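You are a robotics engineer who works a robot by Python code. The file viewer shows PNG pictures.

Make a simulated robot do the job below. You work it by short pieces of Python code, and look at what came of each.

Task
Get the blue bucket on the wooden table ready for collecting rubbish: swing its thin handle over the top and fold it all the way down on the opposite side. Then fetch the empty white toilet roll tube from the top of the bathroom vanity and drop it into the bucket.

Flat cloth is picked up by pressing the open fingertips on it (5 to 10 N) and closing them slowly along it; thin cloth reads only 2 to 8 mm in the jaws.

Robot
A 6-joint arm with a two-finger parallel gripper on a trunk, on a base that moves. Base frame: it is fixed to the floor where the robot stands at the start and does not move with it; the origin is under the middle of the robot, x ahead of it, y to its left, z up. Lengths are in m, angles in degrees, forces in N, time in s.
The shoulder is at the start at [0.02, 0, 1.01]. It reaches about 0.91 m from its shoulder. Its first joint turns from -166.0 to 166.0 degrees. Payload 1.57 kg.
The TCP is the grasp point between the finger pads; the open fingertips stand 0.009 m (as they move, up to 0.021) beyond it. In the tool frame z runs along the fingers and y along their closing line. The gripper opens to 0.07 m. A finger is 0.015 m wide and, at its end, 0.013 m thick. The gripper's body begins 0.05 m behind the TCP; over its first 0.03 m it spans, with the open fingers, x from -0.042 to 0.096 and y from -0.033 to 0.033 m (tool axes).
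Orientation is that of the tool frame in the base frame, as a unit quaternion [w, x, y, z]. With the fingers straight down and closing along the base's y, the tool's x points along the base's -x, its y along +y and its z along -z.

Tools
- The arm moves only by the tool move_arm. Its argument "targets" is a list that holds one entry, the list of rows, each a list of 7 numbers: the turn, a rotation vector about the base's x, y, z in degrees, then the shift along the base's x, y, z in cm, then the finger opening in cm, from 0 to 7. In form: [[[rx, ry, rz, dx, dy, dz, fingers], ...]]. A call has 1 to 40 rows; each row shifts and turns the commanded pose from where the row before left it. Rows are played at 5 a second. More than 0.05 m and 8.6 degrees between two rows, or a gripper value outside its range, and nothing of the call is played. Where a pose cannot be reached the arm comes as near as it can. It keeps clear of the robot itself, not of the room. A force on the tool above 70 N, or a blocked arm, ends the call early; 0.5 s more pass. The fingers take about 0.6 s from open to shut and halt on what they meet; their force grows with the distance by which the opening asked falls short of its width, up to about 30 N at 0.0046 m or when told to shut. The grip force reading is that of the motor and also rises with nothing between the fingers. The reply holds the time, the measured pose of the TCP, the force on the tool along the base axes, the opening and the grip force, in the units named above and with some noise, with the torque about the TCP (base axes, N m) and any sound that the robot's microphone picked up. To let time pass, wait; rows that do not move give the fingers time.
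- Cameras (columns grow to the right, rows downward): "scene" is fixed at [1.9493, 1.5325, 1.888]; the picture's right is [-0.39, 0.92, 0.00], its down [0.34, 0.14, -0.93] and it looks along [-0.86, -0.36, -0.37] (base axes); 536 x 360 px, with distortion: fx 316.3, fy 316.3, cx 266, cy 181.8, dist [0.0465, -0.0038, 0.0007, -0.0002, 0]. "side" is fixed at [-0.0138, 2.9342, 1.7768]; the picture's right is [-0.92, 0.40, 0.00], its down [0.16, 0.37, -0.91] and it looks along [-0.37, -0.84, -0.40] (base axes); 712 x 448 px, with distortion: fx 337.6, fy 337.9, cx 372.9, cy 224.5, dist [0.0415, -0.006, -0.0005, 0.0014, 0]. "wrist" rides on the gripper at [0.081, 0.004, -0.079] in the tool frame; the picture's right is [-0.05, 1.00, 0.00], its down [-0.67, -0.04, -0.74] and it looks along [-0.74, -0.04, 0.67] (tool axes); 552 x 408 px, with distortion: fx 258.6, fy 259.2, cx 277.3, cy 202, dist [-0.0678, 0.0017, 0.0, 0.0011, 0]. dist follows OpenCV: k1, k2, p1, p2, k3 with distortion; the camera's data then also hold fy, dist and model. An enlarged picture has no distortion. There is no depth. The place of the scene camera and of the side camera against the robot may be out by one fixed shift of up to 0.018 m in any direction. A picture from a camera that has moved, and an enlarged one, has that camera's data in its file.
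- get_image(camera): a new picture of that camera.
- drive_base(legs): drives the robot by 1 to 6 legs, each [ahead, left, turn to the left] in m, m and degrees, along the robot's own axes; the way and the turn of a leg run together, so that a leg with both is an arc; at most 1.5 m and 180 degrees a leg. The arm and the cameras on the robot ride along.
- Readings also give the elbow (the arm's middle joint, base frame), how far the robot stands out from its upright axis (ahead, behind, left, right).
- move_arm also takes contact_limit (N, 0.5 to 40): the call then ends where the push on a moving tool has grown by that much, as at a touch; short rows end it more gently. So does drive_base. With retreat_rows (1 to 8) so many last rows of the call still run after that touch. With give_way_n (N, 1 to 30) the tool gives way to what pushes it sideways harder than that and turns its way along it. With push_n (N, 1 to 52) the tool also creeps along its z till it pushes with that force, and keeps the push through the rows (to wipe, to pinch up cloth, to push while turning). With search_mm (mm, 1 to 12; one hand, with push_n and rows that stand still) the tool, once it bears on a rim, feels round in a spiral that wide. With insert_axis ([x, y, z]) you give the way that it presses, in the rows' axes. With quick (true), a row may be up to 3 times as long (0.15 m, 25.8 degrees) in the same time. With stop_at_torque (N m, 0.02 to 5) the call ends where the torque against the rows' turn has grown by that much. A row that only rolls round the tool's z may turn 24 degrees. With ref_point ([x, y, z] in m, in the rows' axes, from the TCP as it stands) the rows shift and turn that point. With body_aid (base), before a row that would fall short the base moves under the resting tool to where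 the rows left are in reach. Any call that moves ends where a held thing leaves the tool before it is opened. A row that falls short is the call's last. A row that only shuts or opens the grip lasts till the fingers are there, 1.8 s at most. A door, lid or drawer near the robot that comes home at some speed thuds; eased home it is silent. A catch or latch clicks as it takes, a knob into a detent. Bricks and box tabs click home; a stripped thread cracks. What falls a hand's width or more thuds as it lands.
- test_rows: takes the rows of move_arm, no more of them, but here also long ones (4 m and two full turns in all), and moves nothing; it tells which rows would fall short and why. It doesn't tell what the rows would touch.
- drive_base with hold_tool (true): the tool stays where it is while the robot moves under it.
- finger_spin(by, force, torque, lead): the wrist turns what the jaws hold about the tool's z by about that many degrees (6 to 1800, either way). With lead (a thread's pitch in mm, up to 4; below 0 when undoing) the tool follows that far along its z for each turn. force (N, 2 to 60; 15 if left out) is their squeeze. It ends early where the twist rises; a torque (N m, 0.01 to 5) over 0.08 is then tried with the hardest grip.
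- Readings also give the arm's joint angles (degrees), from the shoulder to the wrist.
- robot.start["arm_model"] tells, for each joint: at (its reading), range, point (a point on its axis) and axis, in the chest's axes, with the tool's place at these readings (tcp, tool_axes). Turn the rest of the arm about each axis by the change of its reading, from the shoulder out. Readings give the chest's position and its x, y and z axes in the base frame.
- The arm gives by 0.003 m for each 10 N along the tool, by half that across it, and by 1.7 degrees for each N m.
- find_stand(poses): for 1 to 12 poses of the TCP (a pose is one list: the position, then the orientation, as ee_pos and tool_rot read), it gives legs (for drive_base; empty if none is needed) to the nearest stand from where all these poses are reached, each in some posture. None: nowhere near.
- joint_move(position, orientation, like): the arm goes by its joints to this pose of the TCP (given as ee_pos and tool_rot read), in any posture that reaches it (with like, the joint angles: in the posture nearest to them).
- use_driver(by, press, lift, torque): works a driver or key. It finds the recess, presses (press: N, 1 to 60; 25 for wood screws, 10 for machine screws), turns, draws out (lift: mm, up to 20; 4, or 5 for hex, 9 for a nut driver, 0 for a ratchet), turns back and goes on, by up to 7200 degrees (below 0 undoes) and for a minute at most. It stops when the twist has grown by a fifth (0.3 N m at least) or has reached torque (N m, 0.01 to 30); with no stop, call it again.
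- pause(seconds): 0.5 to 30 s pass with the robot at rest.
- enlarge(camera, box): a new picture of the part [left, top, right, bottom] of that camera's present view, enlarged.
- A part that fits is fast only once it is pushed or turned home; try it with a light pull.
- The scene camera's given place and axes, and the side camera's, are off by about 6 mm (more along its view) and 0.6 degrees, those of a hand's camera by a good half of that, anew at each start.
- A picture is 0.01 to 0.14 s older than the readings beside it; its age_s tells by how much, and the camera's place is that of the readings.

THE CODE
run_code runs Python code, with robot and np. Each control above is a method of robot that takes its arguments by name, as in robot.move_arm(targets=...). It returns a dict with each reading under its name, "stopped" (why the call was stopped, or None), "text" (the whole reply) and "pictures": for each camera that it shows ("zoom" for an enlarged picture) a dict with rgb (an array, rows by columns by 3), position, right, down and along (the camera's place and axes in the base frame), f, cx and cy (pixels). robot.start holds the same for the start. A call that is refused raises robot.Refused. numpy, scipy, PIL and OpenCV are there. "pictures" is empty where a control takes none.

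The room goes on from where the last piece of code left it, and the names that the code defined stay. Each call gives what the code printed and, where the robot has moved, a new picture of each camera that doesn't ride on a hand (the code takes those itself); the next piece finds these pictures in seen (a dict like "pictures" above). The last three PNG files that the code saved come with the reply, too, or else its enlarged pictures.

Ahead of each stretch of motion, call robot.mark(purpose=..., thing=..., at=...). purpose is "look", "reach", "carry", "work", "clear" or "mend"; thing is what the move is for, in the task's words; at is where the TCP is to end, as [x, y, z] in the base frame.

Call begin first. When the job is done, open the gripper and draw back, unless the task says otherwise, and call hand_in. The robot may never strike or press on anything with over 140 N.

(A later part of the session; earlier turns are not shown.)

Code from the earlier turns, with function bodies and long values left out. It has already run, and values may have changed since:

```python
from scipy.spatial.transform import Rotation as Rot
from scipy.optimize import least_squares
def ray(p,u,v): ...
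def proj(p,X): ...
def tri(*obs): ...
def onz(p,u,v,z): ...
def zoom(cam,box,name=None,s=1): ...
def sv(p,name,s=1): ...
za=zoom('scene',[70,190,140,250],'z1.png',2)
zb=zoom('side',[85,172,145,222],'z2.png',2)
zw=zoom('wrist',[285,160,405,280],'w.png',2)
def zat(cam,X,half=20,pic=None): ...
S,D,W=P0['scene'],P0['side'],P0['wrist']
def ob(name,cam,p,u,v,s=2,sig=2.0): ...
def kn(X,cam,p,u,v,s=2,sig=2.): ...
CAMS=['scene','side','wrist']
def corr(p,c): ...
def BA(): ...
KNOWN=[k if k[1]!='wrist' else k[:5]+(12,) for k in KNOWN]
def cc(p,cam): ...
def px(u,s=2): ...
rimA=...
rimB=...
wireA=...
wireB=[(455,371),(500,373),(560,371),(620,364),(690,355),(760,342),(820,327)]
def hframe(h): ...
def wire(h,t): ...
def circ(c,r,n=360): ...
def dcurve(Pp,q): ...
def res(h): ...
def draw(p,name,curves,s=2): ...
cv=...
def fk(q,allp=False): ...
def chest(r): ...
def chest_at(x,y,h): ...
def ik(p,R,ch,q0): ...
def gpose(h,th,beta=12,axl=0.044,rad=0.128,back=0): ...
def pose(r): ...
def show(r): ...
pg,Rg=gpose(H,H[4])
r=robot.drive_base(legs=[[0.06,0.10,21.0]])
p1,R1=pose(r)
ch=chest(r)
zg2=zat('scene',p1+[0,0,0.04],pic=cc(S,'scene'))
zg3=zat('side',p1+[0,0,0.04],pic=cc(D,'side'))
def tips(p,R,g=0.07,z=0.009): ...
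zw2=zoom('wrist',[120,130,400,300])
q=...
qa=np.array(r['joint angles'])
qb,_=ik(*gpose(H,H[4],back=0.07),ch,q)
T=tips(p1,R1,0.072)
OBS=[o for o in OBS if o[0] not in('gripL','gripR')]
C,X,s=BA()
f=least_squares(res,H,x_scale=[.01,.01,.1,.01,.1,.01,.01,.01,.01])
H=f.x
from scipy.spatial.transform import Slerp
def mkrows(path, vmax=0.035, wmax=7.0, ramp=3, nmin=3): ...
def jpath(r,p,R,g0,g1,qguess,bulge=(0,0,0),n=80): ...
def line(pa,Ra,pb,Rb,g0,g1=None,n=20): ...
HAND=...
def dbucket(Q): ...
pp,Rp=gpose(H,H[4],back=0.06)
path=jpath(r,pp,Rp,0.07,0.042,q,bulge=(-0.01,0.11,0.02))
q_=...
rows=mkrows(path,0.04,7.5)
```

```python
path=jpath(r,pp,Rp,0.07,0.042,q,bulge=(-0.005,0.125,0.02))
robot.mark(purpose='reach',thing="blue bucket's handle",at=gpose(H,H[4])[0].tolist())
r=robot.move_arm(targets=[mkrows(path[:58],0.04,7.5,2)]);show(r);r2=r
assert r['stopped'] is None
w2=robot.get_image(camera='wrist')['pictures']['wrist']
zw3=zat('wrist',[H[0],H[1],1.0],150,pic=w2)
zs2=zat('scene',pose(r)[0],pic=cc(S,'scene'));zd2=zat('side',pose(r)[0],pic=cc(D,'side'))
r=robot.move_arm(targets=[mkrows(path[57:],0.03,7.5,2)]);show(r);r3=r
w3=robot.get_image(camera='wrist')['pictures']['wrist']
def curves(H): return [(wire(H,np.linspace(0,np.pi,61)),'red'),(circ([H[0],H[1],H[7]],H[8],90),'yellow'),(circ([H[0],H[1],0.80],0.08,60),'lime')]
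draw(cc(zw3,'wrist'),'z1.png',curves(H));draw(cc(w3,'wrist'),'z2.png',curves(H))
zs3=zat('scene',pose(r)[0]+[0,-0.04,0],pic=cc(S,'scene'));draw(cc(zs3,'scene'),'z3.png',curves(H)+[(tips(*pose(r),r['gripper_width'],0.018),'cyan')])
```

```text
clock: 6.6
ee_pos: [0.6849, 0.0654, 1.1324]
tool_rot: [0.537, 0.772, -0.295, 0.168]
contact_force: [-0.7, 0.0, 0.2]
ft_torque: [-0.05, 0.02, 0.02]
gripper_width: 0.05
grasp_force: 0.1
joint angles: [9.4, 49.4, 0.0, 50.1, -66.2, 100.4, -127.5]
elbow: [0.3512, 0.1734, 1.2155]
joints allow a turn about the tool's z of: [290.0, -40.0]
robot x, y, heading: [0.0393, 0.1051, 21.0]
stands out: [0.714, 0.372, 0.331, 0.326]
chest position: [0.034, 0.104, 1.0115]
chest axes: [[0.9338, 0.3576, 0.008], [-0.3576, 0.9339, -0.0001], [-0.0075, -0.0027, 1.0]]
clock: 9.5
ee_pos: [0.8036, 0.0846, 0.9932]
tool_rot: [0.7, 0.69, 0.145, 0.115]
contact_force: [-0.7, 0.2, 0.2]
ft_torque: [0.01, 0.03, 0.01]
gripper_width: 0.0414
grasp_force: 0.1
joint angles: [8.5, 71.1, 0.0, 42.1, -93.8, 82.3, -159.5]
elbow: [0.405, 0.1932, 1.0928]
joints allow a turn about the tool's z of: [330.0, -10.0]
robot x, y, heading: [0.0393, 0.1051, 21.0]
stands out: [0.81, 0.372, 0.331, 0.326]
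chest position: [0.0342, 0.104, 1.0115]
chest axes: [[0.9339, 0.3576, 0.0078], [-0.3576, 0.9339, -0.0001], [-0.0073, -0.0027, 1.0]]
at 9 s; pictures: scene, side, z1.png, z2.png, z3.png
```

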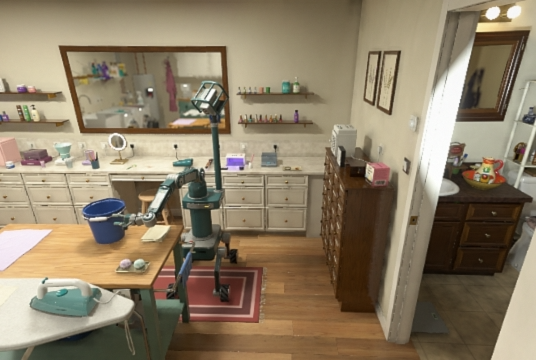

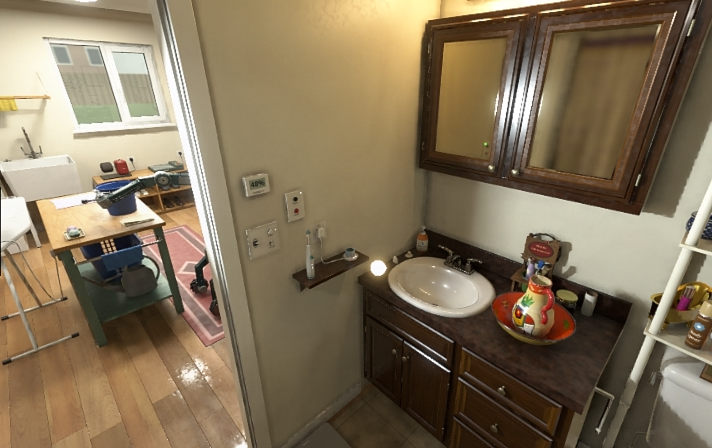

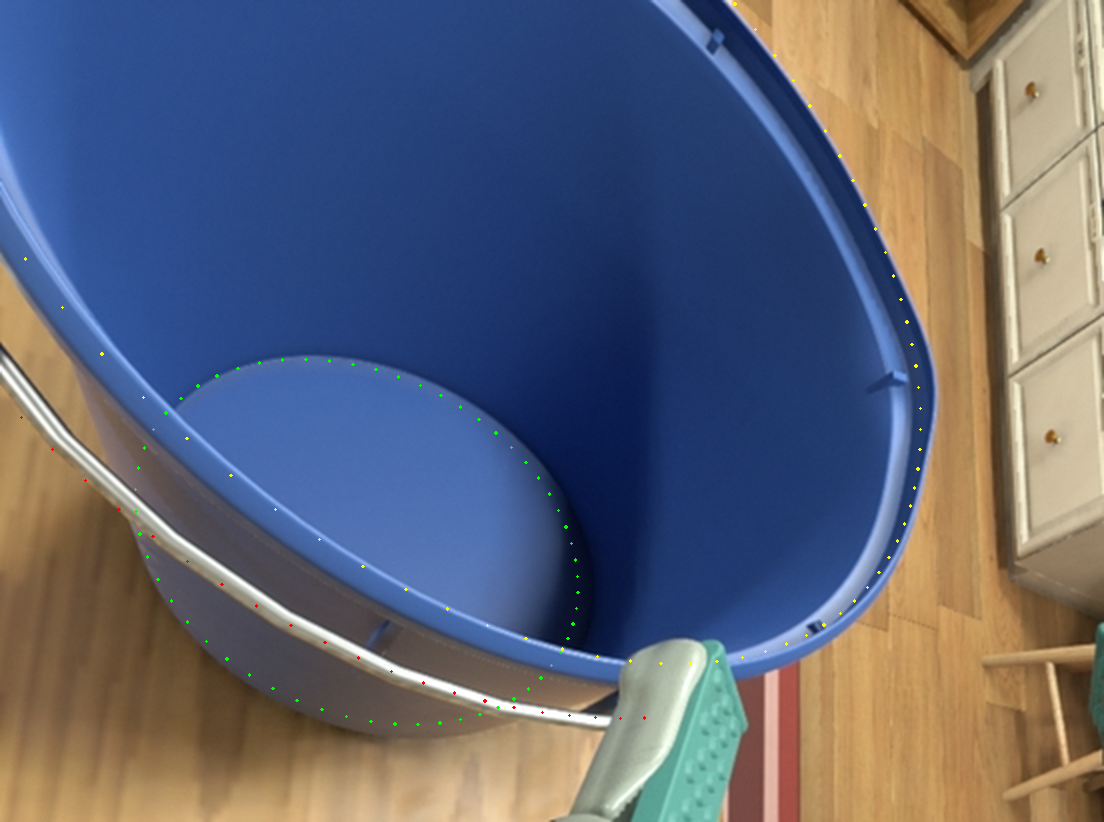

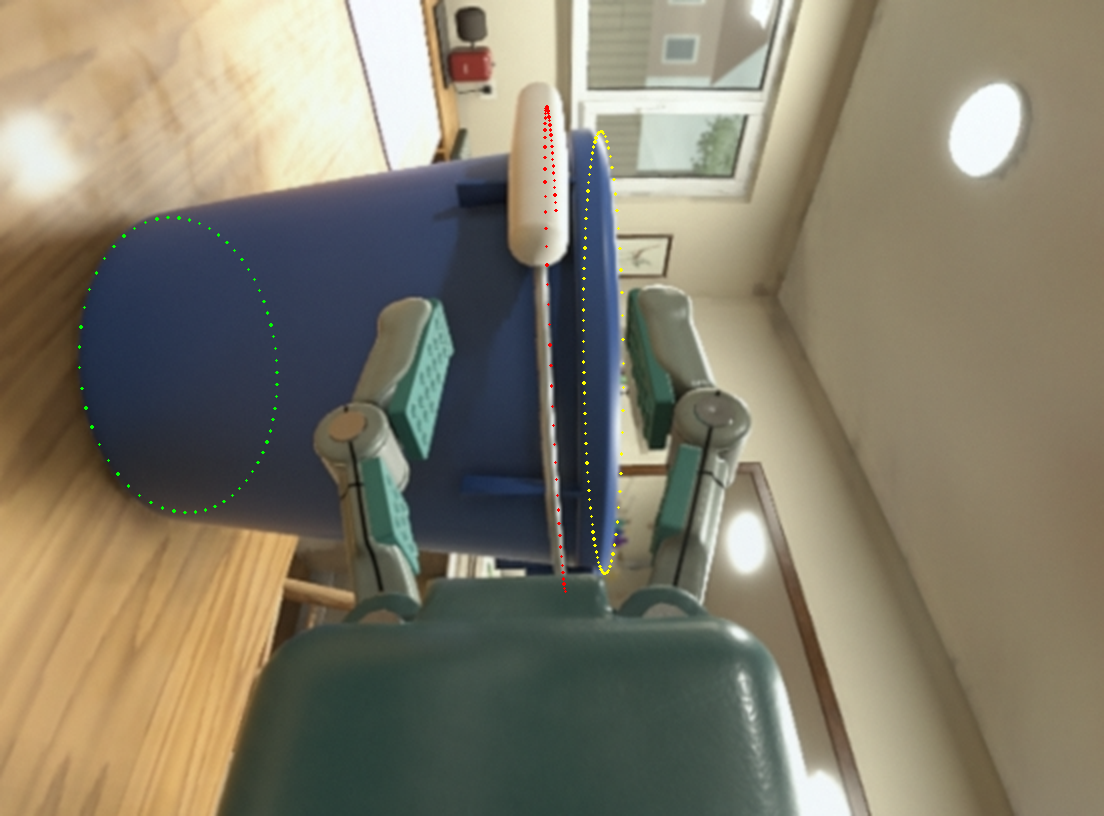

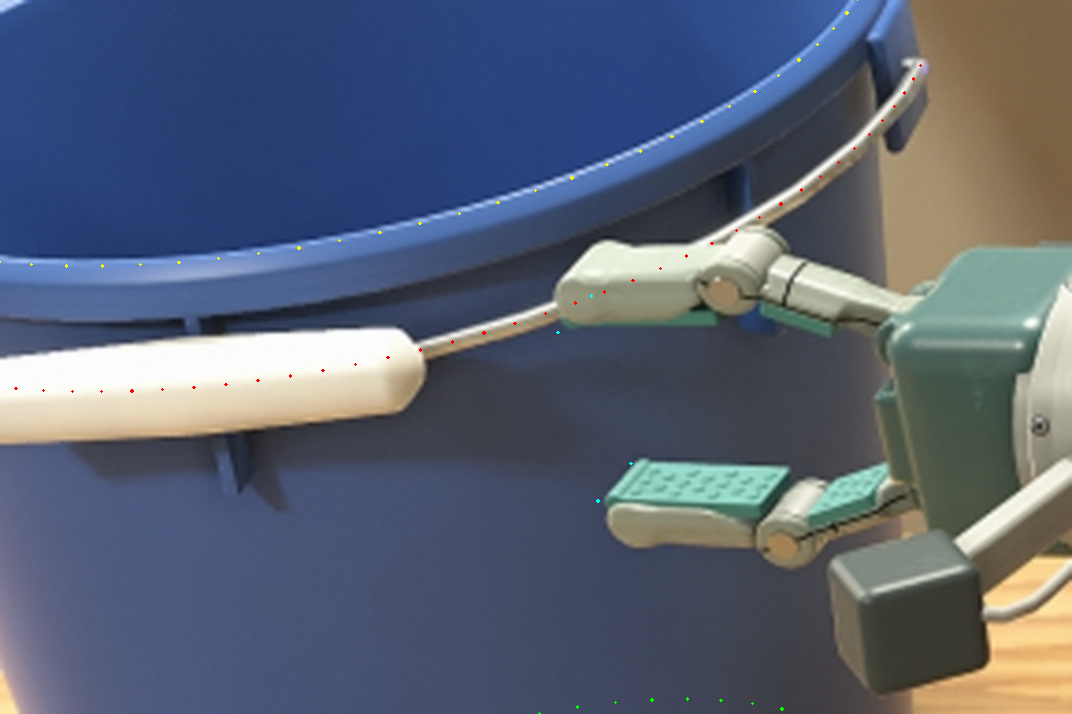

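```python
zw4=zoom('wrist',[160,25,390,235],'z1.png',2)
sv(w2,'z2.png',2)
zd3=zat('side',wire(H,1.0)[0],pic=cc(D,'side'));draw(cc(zd3,'side'),'z3.png',curves(H)+[(tips(*pose(r),r['gripper_width'],0.016),'cyan')])
```

```text
at 9 s; pictures: z1.png, z2.png, z3.png
```

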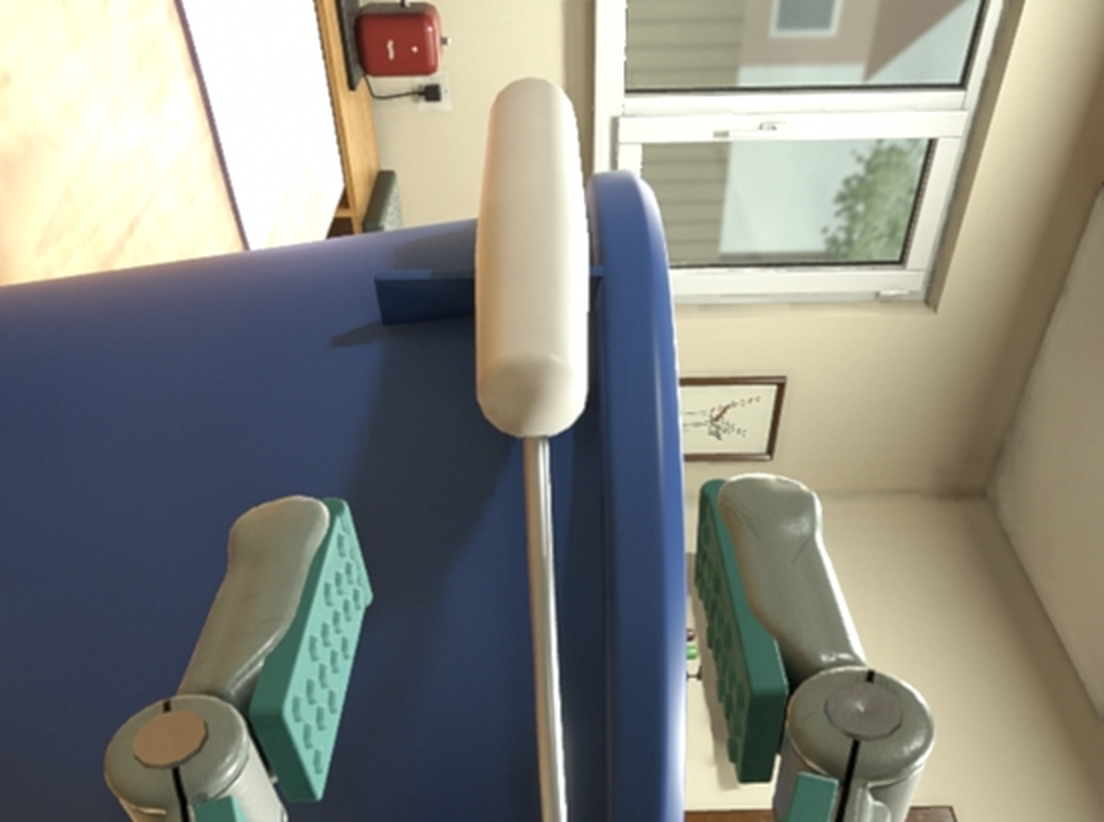

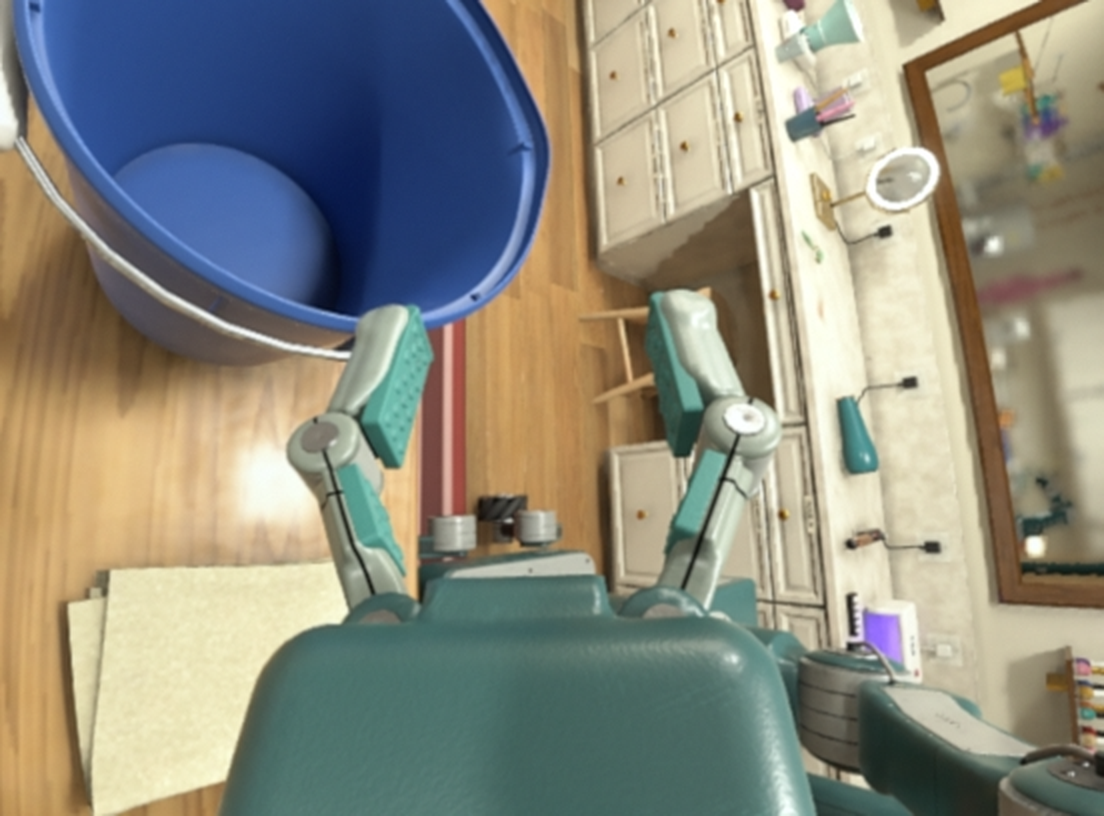

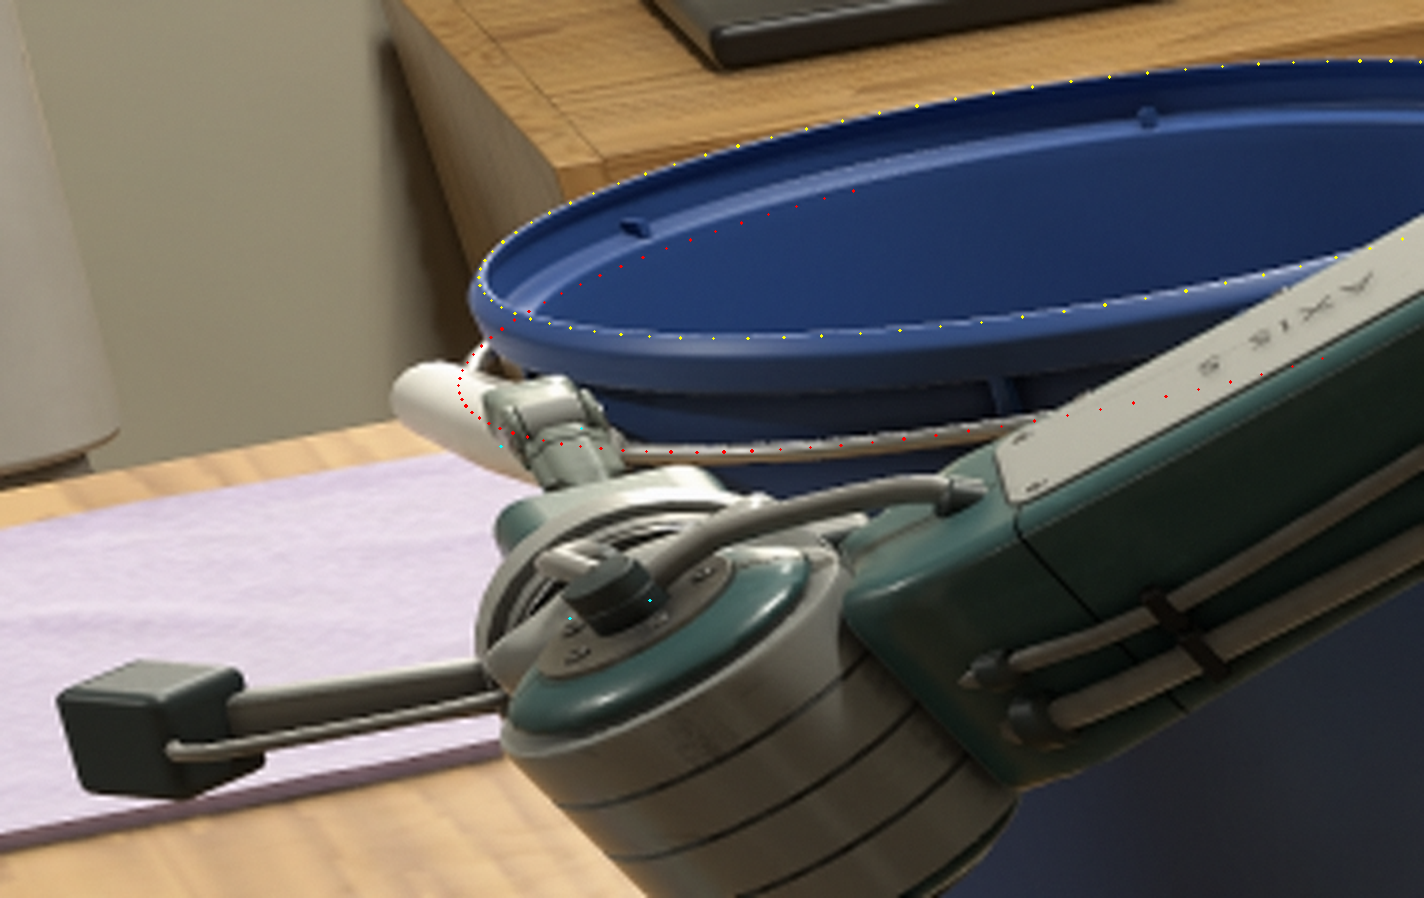

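```python
p3,R3=pose(r3)
OBS=[o for o in OBS if o[0] not in('k2','pivR')]
KN2=[k for k in KNOWN if k[1]!='wrist']
names=sorted(set(o[0] for o in OBS))
CUR=[('w','scene',za,wireA,2),('w','side',zb,wireB,2),('r','scene',za,rimA[:10],3),('r','side',zb,rimB[:7]+rimB[-4:],3),
 ('w','wrist',zw3,[(10,372),(60,438),(130,502),(200,560),(290,624),(400,675),(500,705),(590,720)],4),
 ('r','wrist',zw3,[(50,265),(120,356),(200,441),(300,520),(400,585),(500,628),(600,657),(760,40),(810,112)],4),
 ('w','wrist',zw4,[(537,450),(541,560),(547,690),(554,810)],3),('r','wrist',zw4,[(660,330),(668,470),(676,700)],5),
 ('w','wrist',zw2,[(535,385),(538,410)],3)]
def gp(h,s_): c,a,r_,u=hframe(h);return c+r_*h[6]+a*s_*h[9]
def bump(h,k): t=h[2]+np.radians(60*k);return np.array([h[0]+h[10]*np.cos(t),h[1]+h[10]*np.sin(t),h[11]])
PT=[(lambda h:gp(h,1),'wrist',zw4,(526,399),6),(lambda h:gp(h,1),'scene',zs3,(426,368),3),(lambda h:gp(h,-1),'scene',za,(353,353),2),(lambda h:gp(h,1),'scene',za,(555,337),2),(lambda h:gp(h,0),'side',zb,(386,359),2),
 (lambda h:wire(h,0),'scene',zs3,(921,67),3),(lambda h:wire(h,0),'side',zb,(856,318),2),(lambda h:wire(h,0),'wrist',zw2,(528,361),3),
 (lambda h:bump(h,-2),'scene',za,(363,177),2),(lambda h:bump(h,2),'scene',za,(741,150),2),(lambda h:bump(h,-1),'side',zd3,(637,226),4),(lambda h:bump(h,-2),'side',zd3,(1148,115),4),(lambda h:bump(h,-2),'wrist',zw3,(716,38),4),(lambda h:bump(h,2),'wrist',zw3,(818,626),4),(lambda h:bump(h,0),'wrist',w2,(34,5),4)]
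FT=[(-1,-1,'wrist',zw4,(373,598),6),(1,-1,'wrist',zw4,(345,500),6),(-1,1,'wrist',zw4,(696,582),6),(1,1,'wrist',zw4,(701,483),6),(-1,-1,'scene',zs3,(638,461),3),(1,-1,'scene',zs3,(606,499),3),(1,1,'scene',zs3,(564,326),3)]
def res2(x):
    C={c:x[6*i:6*i+6] for i,c in enumerate(CAMS)};h=x[18:30];g,tz=x[30:32];Xd=dict(zip(names,x[32:].reshape(-1,3)));r=[]
    cache={}
    def K(p,c):
        if id(p) not in cache: cache[id(p)]=corr(p,C[c])
        return cache[id(p)]
    w=wire(h,np.linspace(0,np.pi,120));rim=circ([h[0],h[1],h[7]],h[8],200)
    for k,c,p,L,sg in CUR:
        Pp=proj(K(p,c),w if k=='w' else rim);r+=[dcurve(Pp,px(u))*2/sg for u in L]
    for fn,c,p,uv,sg in PT: r+=list((proj(K(p,c),fn(h))[0]-px(uv))*2/sg)
    for a,b,c,p,uv,sg in FT: r+=list((proj(K(p,c),p3+R3.apply([a*0.0073,b*g/2,tz]))[0]-px(uv))*2/sg)
    for n,c,p,u,v,s in OBS: r+=list((proj(K(p,c),Xd[n])[0]-[u,v])/s)
    for Xk,c,p,u,v,s in KN2: r+=list((proj(K(p,c),Xk)[0]-[u,v])/s/2)
    for c in CAMS: r+=list(C[c][:3]/np.radians(0.3 if c=='wrist' else 0.5))+list(C[c][3:]/(0.003 if c=='wrist' else 0.011))
    r+=[(Xd['rug'][2]-0.004)/0.005,(Xd['A'][2]-Xd['B'][2])/0.002,(Xd['C'][2]-Xd['B'][2])/0.002,(tz-0.0175)/0.001]
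    return np.array(r)
x0=np.r_[np.concatenate([C[c] for c in CAMS]),H[:9],0.044,0.107,1.012,0.041,0.017,np.ravel([X[n] for n in names])]
s2=least_squares(res2,x0,loss='soft_l1',x_scale=0.01,max_nfev=30)
C={c:s2.x[6*i:6*i+6] for i,c in enumerate(CAMS)};Hold=H;H=s2.x[18:30];X=dict(zip(names,s2.x[32:].reshape(-1,3)))
for c in C: print(c,np.degrees(C[c][:3]),C[c][3:])
print(H,np.degrees(H[[2,4]]),s2.x[30:32]);print(np.round(s2.fun,1))
c_,a_,r_,u_=hframe(H);print('tcp in handle frame',(p3-c_)@np.c_[a_,r_,np.cross(r_,a_)])
draw(cc(zw3,'wrist'),'z1.png',curves(H));draw(cc(zw4,'wrist'),'z2.png',curves(H)+[(np.array([gp(H,t)+[0,0,dz] for t in np.linspace(-1,1,12) for dz in(-.009,0,.009)]),'blue')])
```

```text
scene [-0.3003 -0.5774  0.4055] [-0.002   0.0096 -0.0075]
side [0.1138 0.3355 0.1253] [-0.001   0.0056 -0.0028]
wrist [0.0105 0.0791 0.4666] [ 0.0045 -0.0003  0.006 ]
[ 0.7384 -0.0817  0.5686  0.999  -0.0496  0.1211  0.1209  1.0182  0.1114  0.0465  0.1095  1.0084] [32.5798 -2.844 ] [0.0422 0.0176]
[-0.4  0.5 -0.  -0.1 -0.2 -0.3 -0.   0.1  0.2  0.1  0.3  0.1  0.2 -0.2 -0.4  0.2 -0.2 -0.2  0.3  0.9  1.2 -0.  -0.  -0.4 -0.9 -0.5 -0.4  0.3  0.7
  1.8  0.4 -0.3 -1.  -0.5 -0.5 -1.2 -0.4 -0.8 -0.7 -0.5  0.5 -0.7  0.1 -0.1 -1.2 -0.6 -0.1 -0.1 -0.2 -0.1  0.3 -0.2  0.2 -0.5 -0.5  0.7  0.2  0.3
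  0.3  0.2  0.2  1.3  1.3  0.3  1.2  0.2  1.   4.4 -0.5 -0.2 -0.3  0.6 -0.3  0.3 -0.7 -0.1  0.2 -0.8 -0.1  0.1  0.3 -1.1 -0.5  0.2 -0.1 -0.6  0.1
 -0.   0.1  0.2 -0.6  0.1 -0.4 -0.3 -0.3 -0.8 -0.5 -0.6 -0.   0.6 -0.  -0.4  0.1  0.4 -0.1  0.1 -0.1 -0.4  0.3  0.2  0.9 -0.2 -0.  -0.3 -0.2  0.2
 -0.   0.  -0.5 -0.4 -0.3 -0.7 -1.1 -0.1  1.6  0.7 -0.3  0.6  0.5 -0.1 -0.2 -0.  -0.8  0.6  0.1  0.1 -0.   0.2  0.   0.1 -0.   0.1 -0.1 -0.1 -0.
 -0.3  0.5  0.4 -0.1  0.1  0.1  0.5  0.  -0.3 -0.  -0.  -0.   0.  -0.  -0.1 -0.   0.1 -0.  -0.2 -0.   0.2  0.2  5.6  0.1 -1.9 -0.1 -0.2 -0.1  0.2
 -0.1 -0.5 -0.1  0.4 -0.2  0.2  0.3  0.2  0.5 -0.8  2.4  0.6  0.4 -0.5  0.4  0.1  0.1  0.1 -0.4 -0.2  0.2 -0.1  0.1  0.   0.4 -0.2 -0.5  0.1 -0.5
 -0.  -0.6 -1.2  0.8 -0.2  0.9 -0.7  0.2  0.7  0.3 -0.1  0.5 -0.3  0.   0.3  1.6  1.5 -0.1  2.   0.2 -0.2  0.   0.1]
tcp in handle frame [0.105  0.1446 0.0014]
at 9 s; pictures: z1.png, z2.png
```

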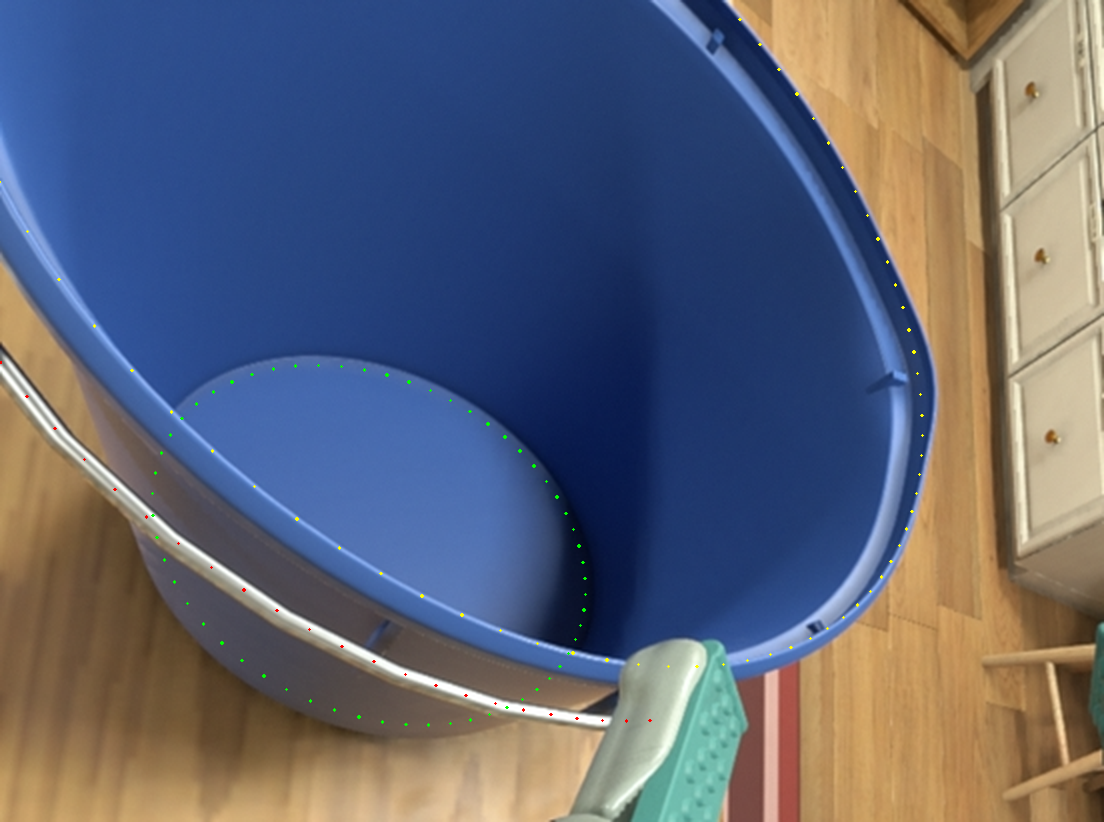

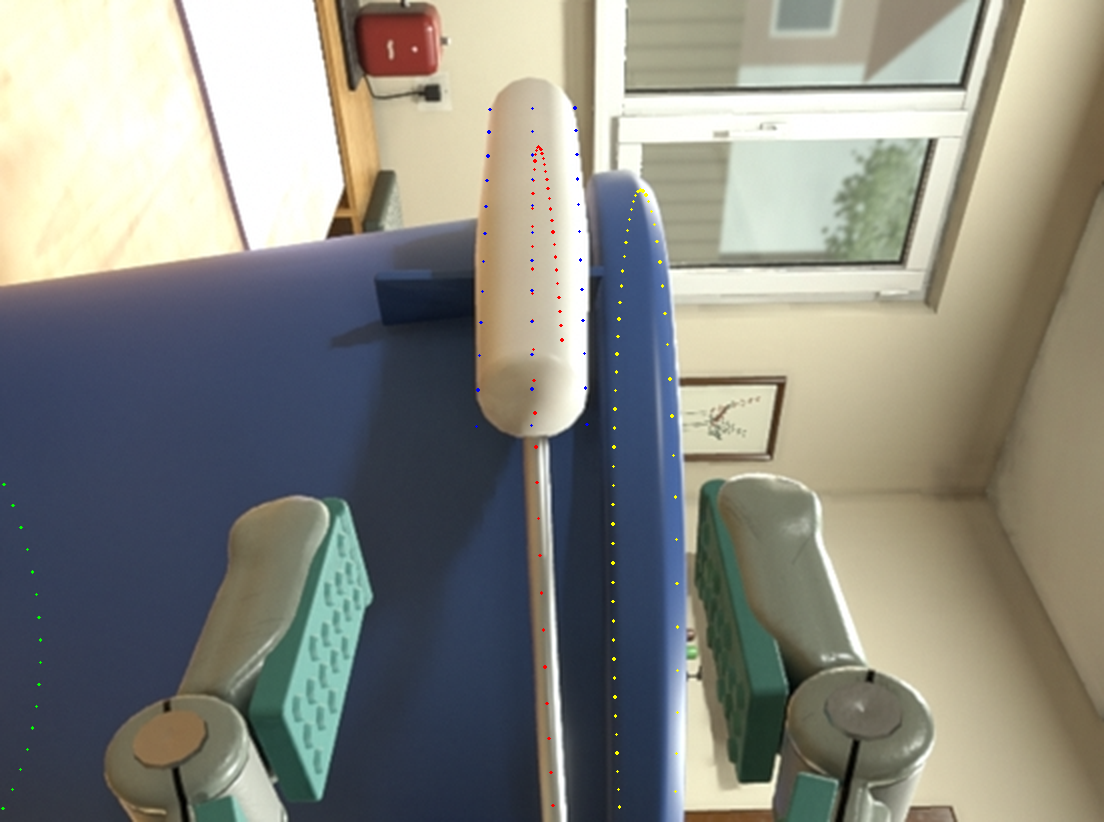

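```python
pg,Rg=gpose(H,H[4],axl=0.0452,rad=0.1284)
robot.mark(purpose='reach',thing="blue bucket's handle",at=pg.tolist())
r=robot.move_arm(targets=[mkrows(line(p3,R3,pg,Rg,0.042,0.028),0.015,5,2)]);show(r);r4=r
p4,R4=pose(r);print('tcp in handle frame',(p4-c_)@np.c_[a_,r_,np.cross(r_,a_)],np.degrees((R4*Rg.inv()).as_rotvec()))
def gl(H): return [(np.array([gp(H,t)+np.cross(hframe(H)[2],hframe(H)[1])*dz for t in np.linspace(-.86,.86,9) for dz in(-.009,0,.009)]),'blue')]
zw5=zoom('wrist',[190,60,370,240]);draw(cc(zw5,'wrist'),'z1.png',curves(H)+gl(H)+[(tips(p4,R4,r['gripper_width'],0.02),'cyan')])
zs4=zat('scene',p4,pic=cc(S,'scene'));draw(cc(zs4,'scene'),'z2.png',curves(H)+gl(H)+[(tips(p4,R4,r['gripper_width'],0.02),'cyan')])
```

```text
clock: 11.2
ee_pos: [0.8227, 0.025, 0.9931]
tool_rot: [0.704, 0.688, 0.139, 0.112]
contact_force: [-0.9, -1.4, 0.0]
ft_torque: [0.0, 0.01, 0.02]
gripper_width: 0.0292
grasp_force: 0.1
joint angles: [13.4, 74.7, 0.0, 35.2, -95.3, 78.2, -162.3]
elbow: [0.4175, 0.1612, 1.0669]
joints allow a turn about the tool's z of: [330.0, -10.0]
robot x, y, heading: [0.0393, 0.1051, 21.0]
stands out: [0.808, 0.372, 0.331, 0.376]
chest position: [0.0343, 0.1038, 1.0115]
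chest axes: [[0.9338, 0.3576, 0.0078], [-0.3576, 0.9339, 0.0002], [-0.0072, -0.003, 1.0]]
tcp in handle frame [0.0445 0.1286 0.0005] [-0.1372 -0.4779 -0.1276]
at 11 s; pictures: scene, side, z1.png, z2.png
```

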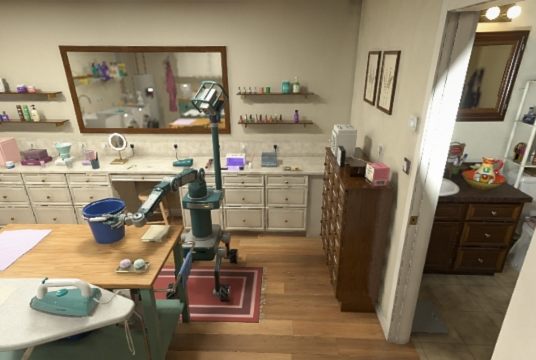

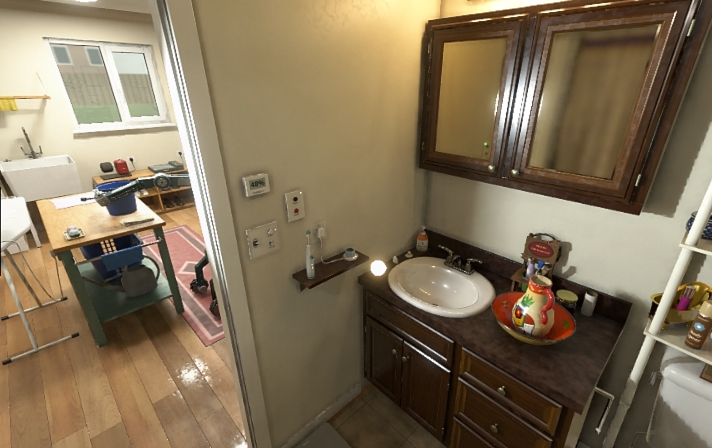

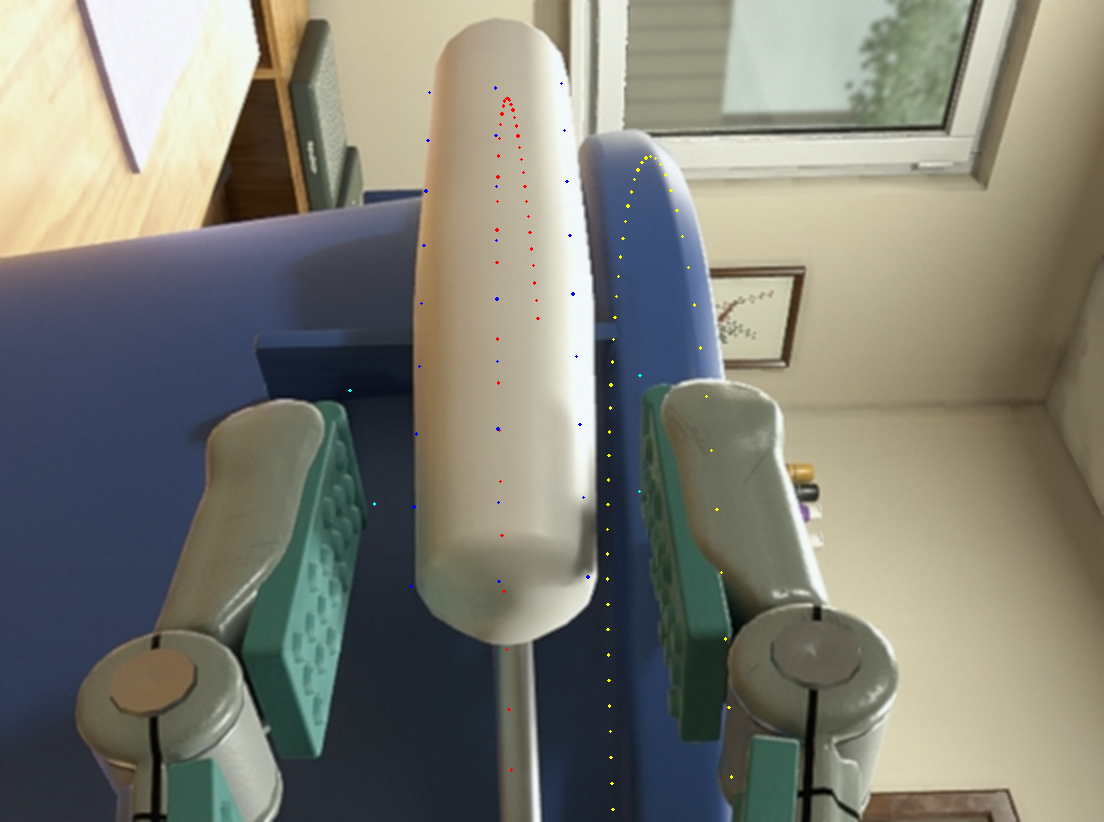

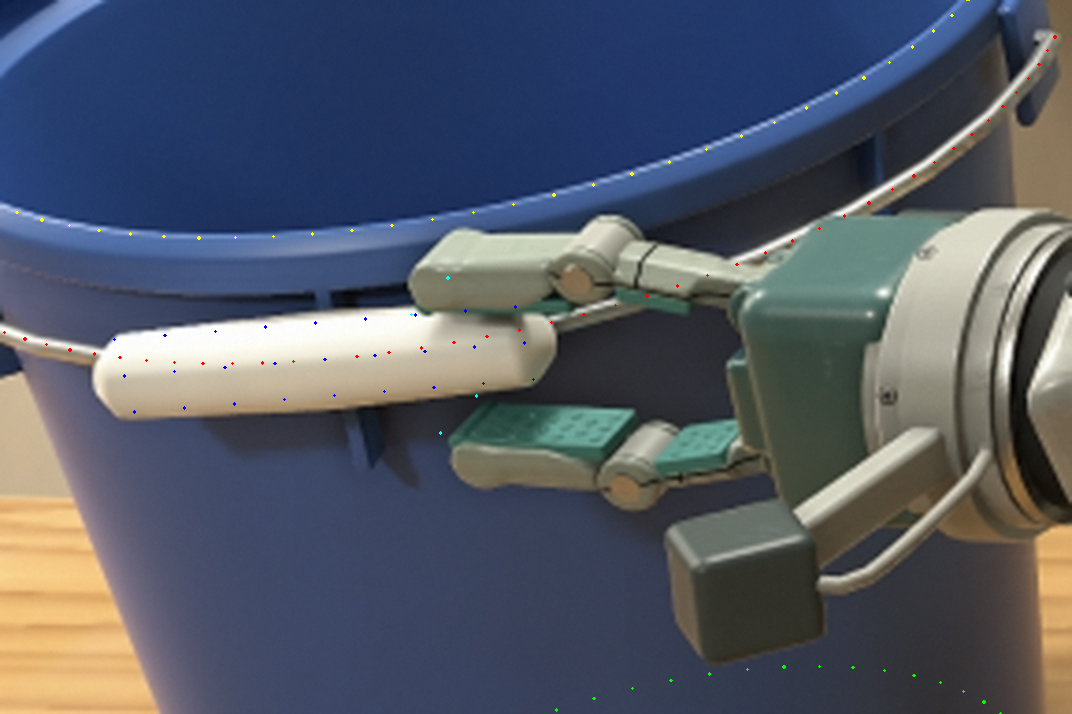

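```python
r=robot.move_arm(targets=[[[0,0,0,0,0,0,1.7],[0,0,0,0,0,0,1.7]]]);show(r);r5=r
p5,R5=pose(r)
zw6=zoom('wrist',[190,60,370,240]);draw(cc(zw6,'wrist'),'z1.png',curves(H)+gl(H))
zs5=zat('scene',p5,pic=cc(S,'scene'));draw(cc(zs5,'scene'),'z2.png',curves(H)+gl(H))
```

```text
clock: 12.7
ee_pos: [0.8233, 0.0254, 0.9929]
tool_rot: [0.704, 0.687, 0.141, 0.111]
contact_force: [-0.6, 0.9, 0.9]
mean force: [0.25, 0.35, 0.17]
ft_torque: [-0.03, -0.05, 0.01]
gripper_width: 0.0186
grasp_force: 7.8
joint angles: [13.5, 74.8, 0.0, 34.9, -95.3, 78.1, -162.8]
elbow: [0.4156, 0.161, 1.0681]
joints allow a turn about the tool's z of: [330.0, -10.0]
robot x, y, heading: [0.0393, 0.1051, 21.0]
stands out: [0.808, 0.372, 0.331, 0.378]
chest position: [0.0343, 0.1039, 1.0115]
chest axes: [[0.9339, 0.3576, 0.0078], [-0.3576, 0.9339, 0.0001], [-0.0073, -0.0029, 1.0]]
at 13 s; pictures: scene, side, z1.png, z2.png
```

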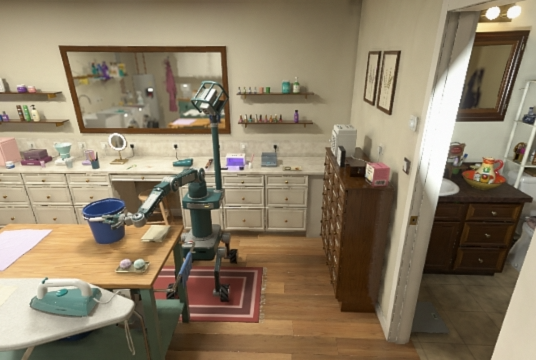

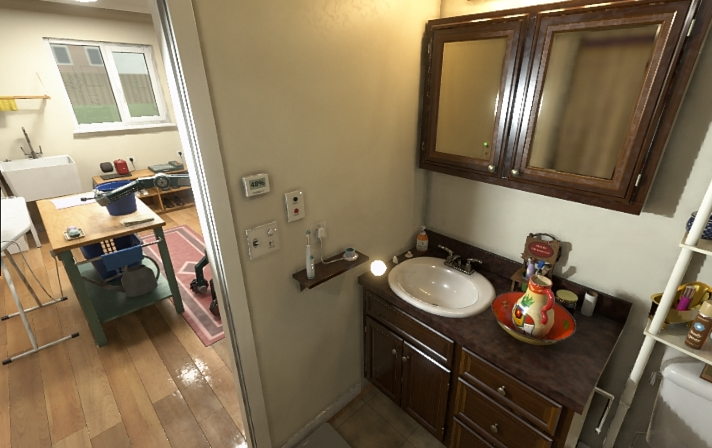

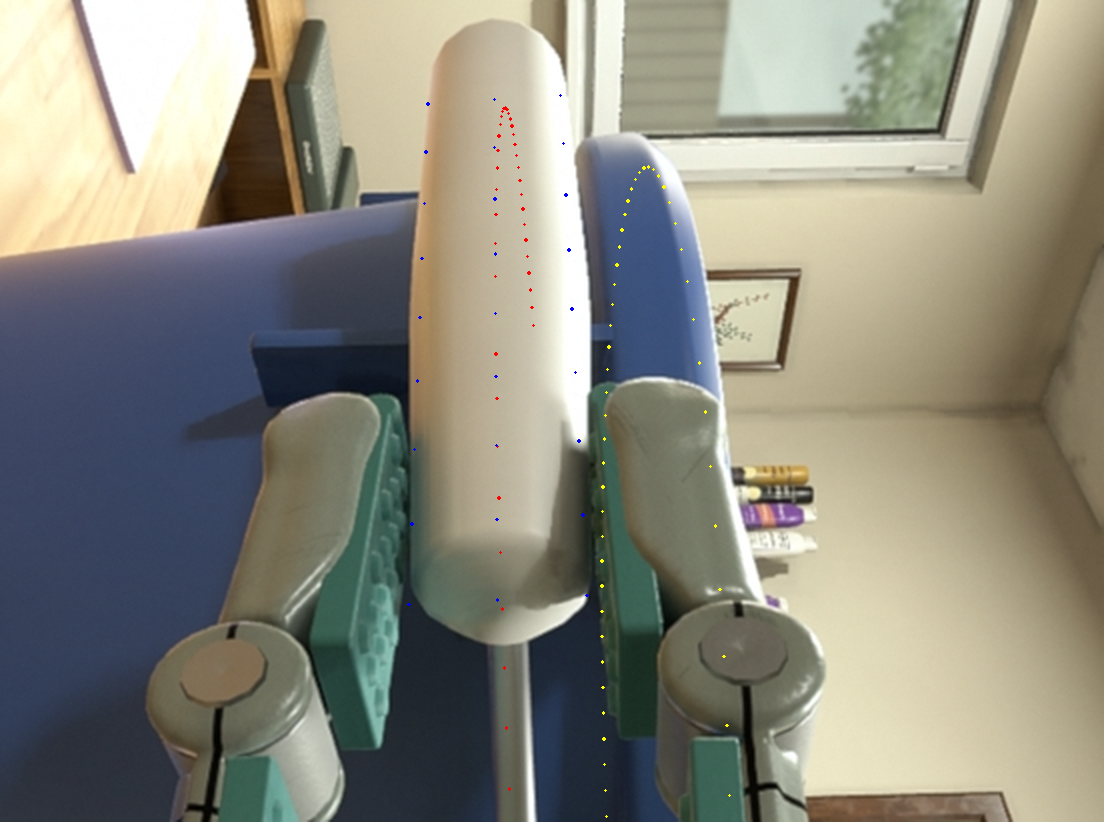

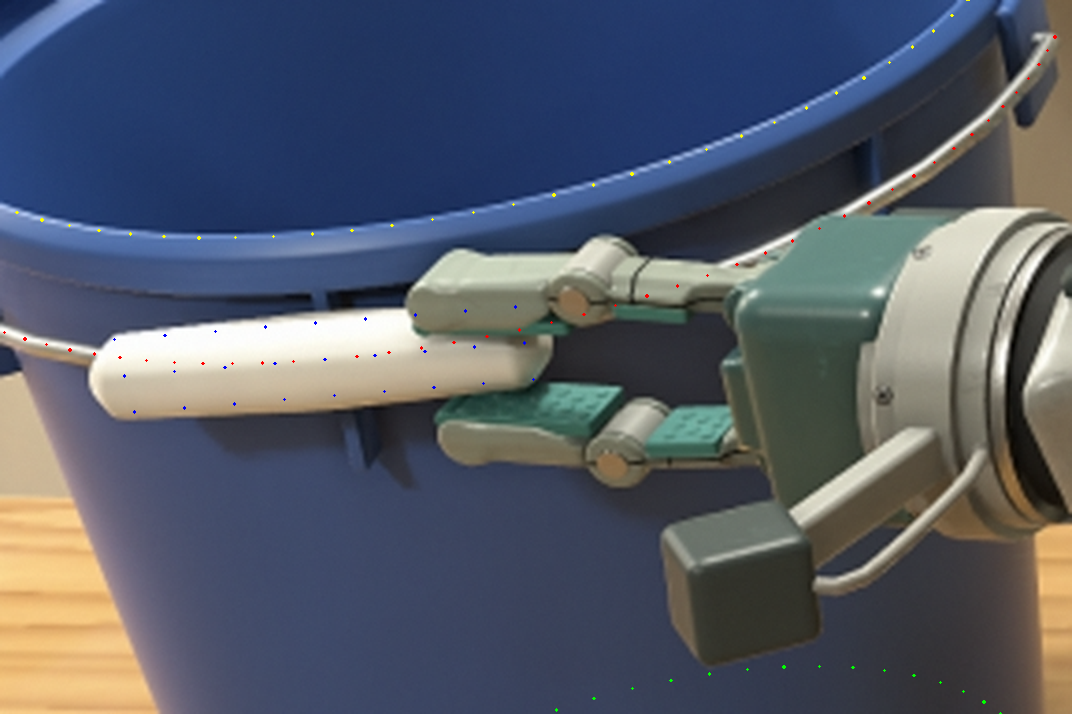

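```python
def arc(p,R,c,a,deg,g,n=60):
    out=[]
    for t in np.linspace(0,np.radians(deg),n):
        Q=Rot.from_rotvec(-a*t);out.append((c+Q.apply(p-c),Q*R,g))
    return out
ps=(p4+p5)/2
path=arc(ps,R5,c_,a_,93,0.017);print(path[-1][0])
rows=mkrows(path,0.02,4.5,2);print(len(rows))
full=mkrows(arc(ps,R5,c_,a_,190,0.017),0.03,7,1);t=robot.test_rows(targets=[full])['text'];print(t)
assert 'every row' in t and path[-1][0][2]>1.1
robot.mark(purpose='work',thing="blue bucket's handle",at=path[-1][0].tolist())
r=robot.move_arm(targets=[rows]);show(r);r6=r;p6,R6=pose(r)
H6=H.copy();H6[4]+=np.radians(93)
zw7=zoom('wrist',[190,60,370,240]);draw(cc(zw7,'wrist'),'z1.png',curves(H6)+gl(H6))
zs6=zoom('scene',[60,175,160,250]);draw(cc(zs6,'scene'),'z2.png',curves(H6)+gl(H6))
zd6=zoom('side',[80,160,150,220]);draw(cc(zd6,'side'),'z3.png',curves(H6)+gl(H6))
```

```text
[ 0.7138 -0.0446  1.128 ]
22
every row is in reach
clock: 18.3
ee_pos: [0.7143, -0.0436, 1.1276]
tool_rot: [0.303, 0.68, -0.377, 0.551]
contact_force: [0.4, -0.2, -2.9]
ft_torque: [0.05, 0.01, -0.03]
gripper_width: 0.0186
grasp_force: 8.5
joint angles: [20.7, 32.9, 0.0, 84.6, -93.5, 56.3, -65.2]
elbow: [0.2907, 0.1153, 1.2907]
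joints allow a turn about the tool's z of: [230.0, -100.0]
robot x, y, heading: [0.0393, 0.105, 21.0]
stands out: [0.605, 0.373, 0.331, 0.408]
chest position: [0.0339, 0.1035, 1.0115]
chest axes: [[0.9339, 0.3576, 0.0082], [-0.3576, 0.9339, 0.0003], [-0.0076, -0.0032, 1.0]]
at 18 s; pictures: scene, side, z1.png, z2.png, z3.png
```

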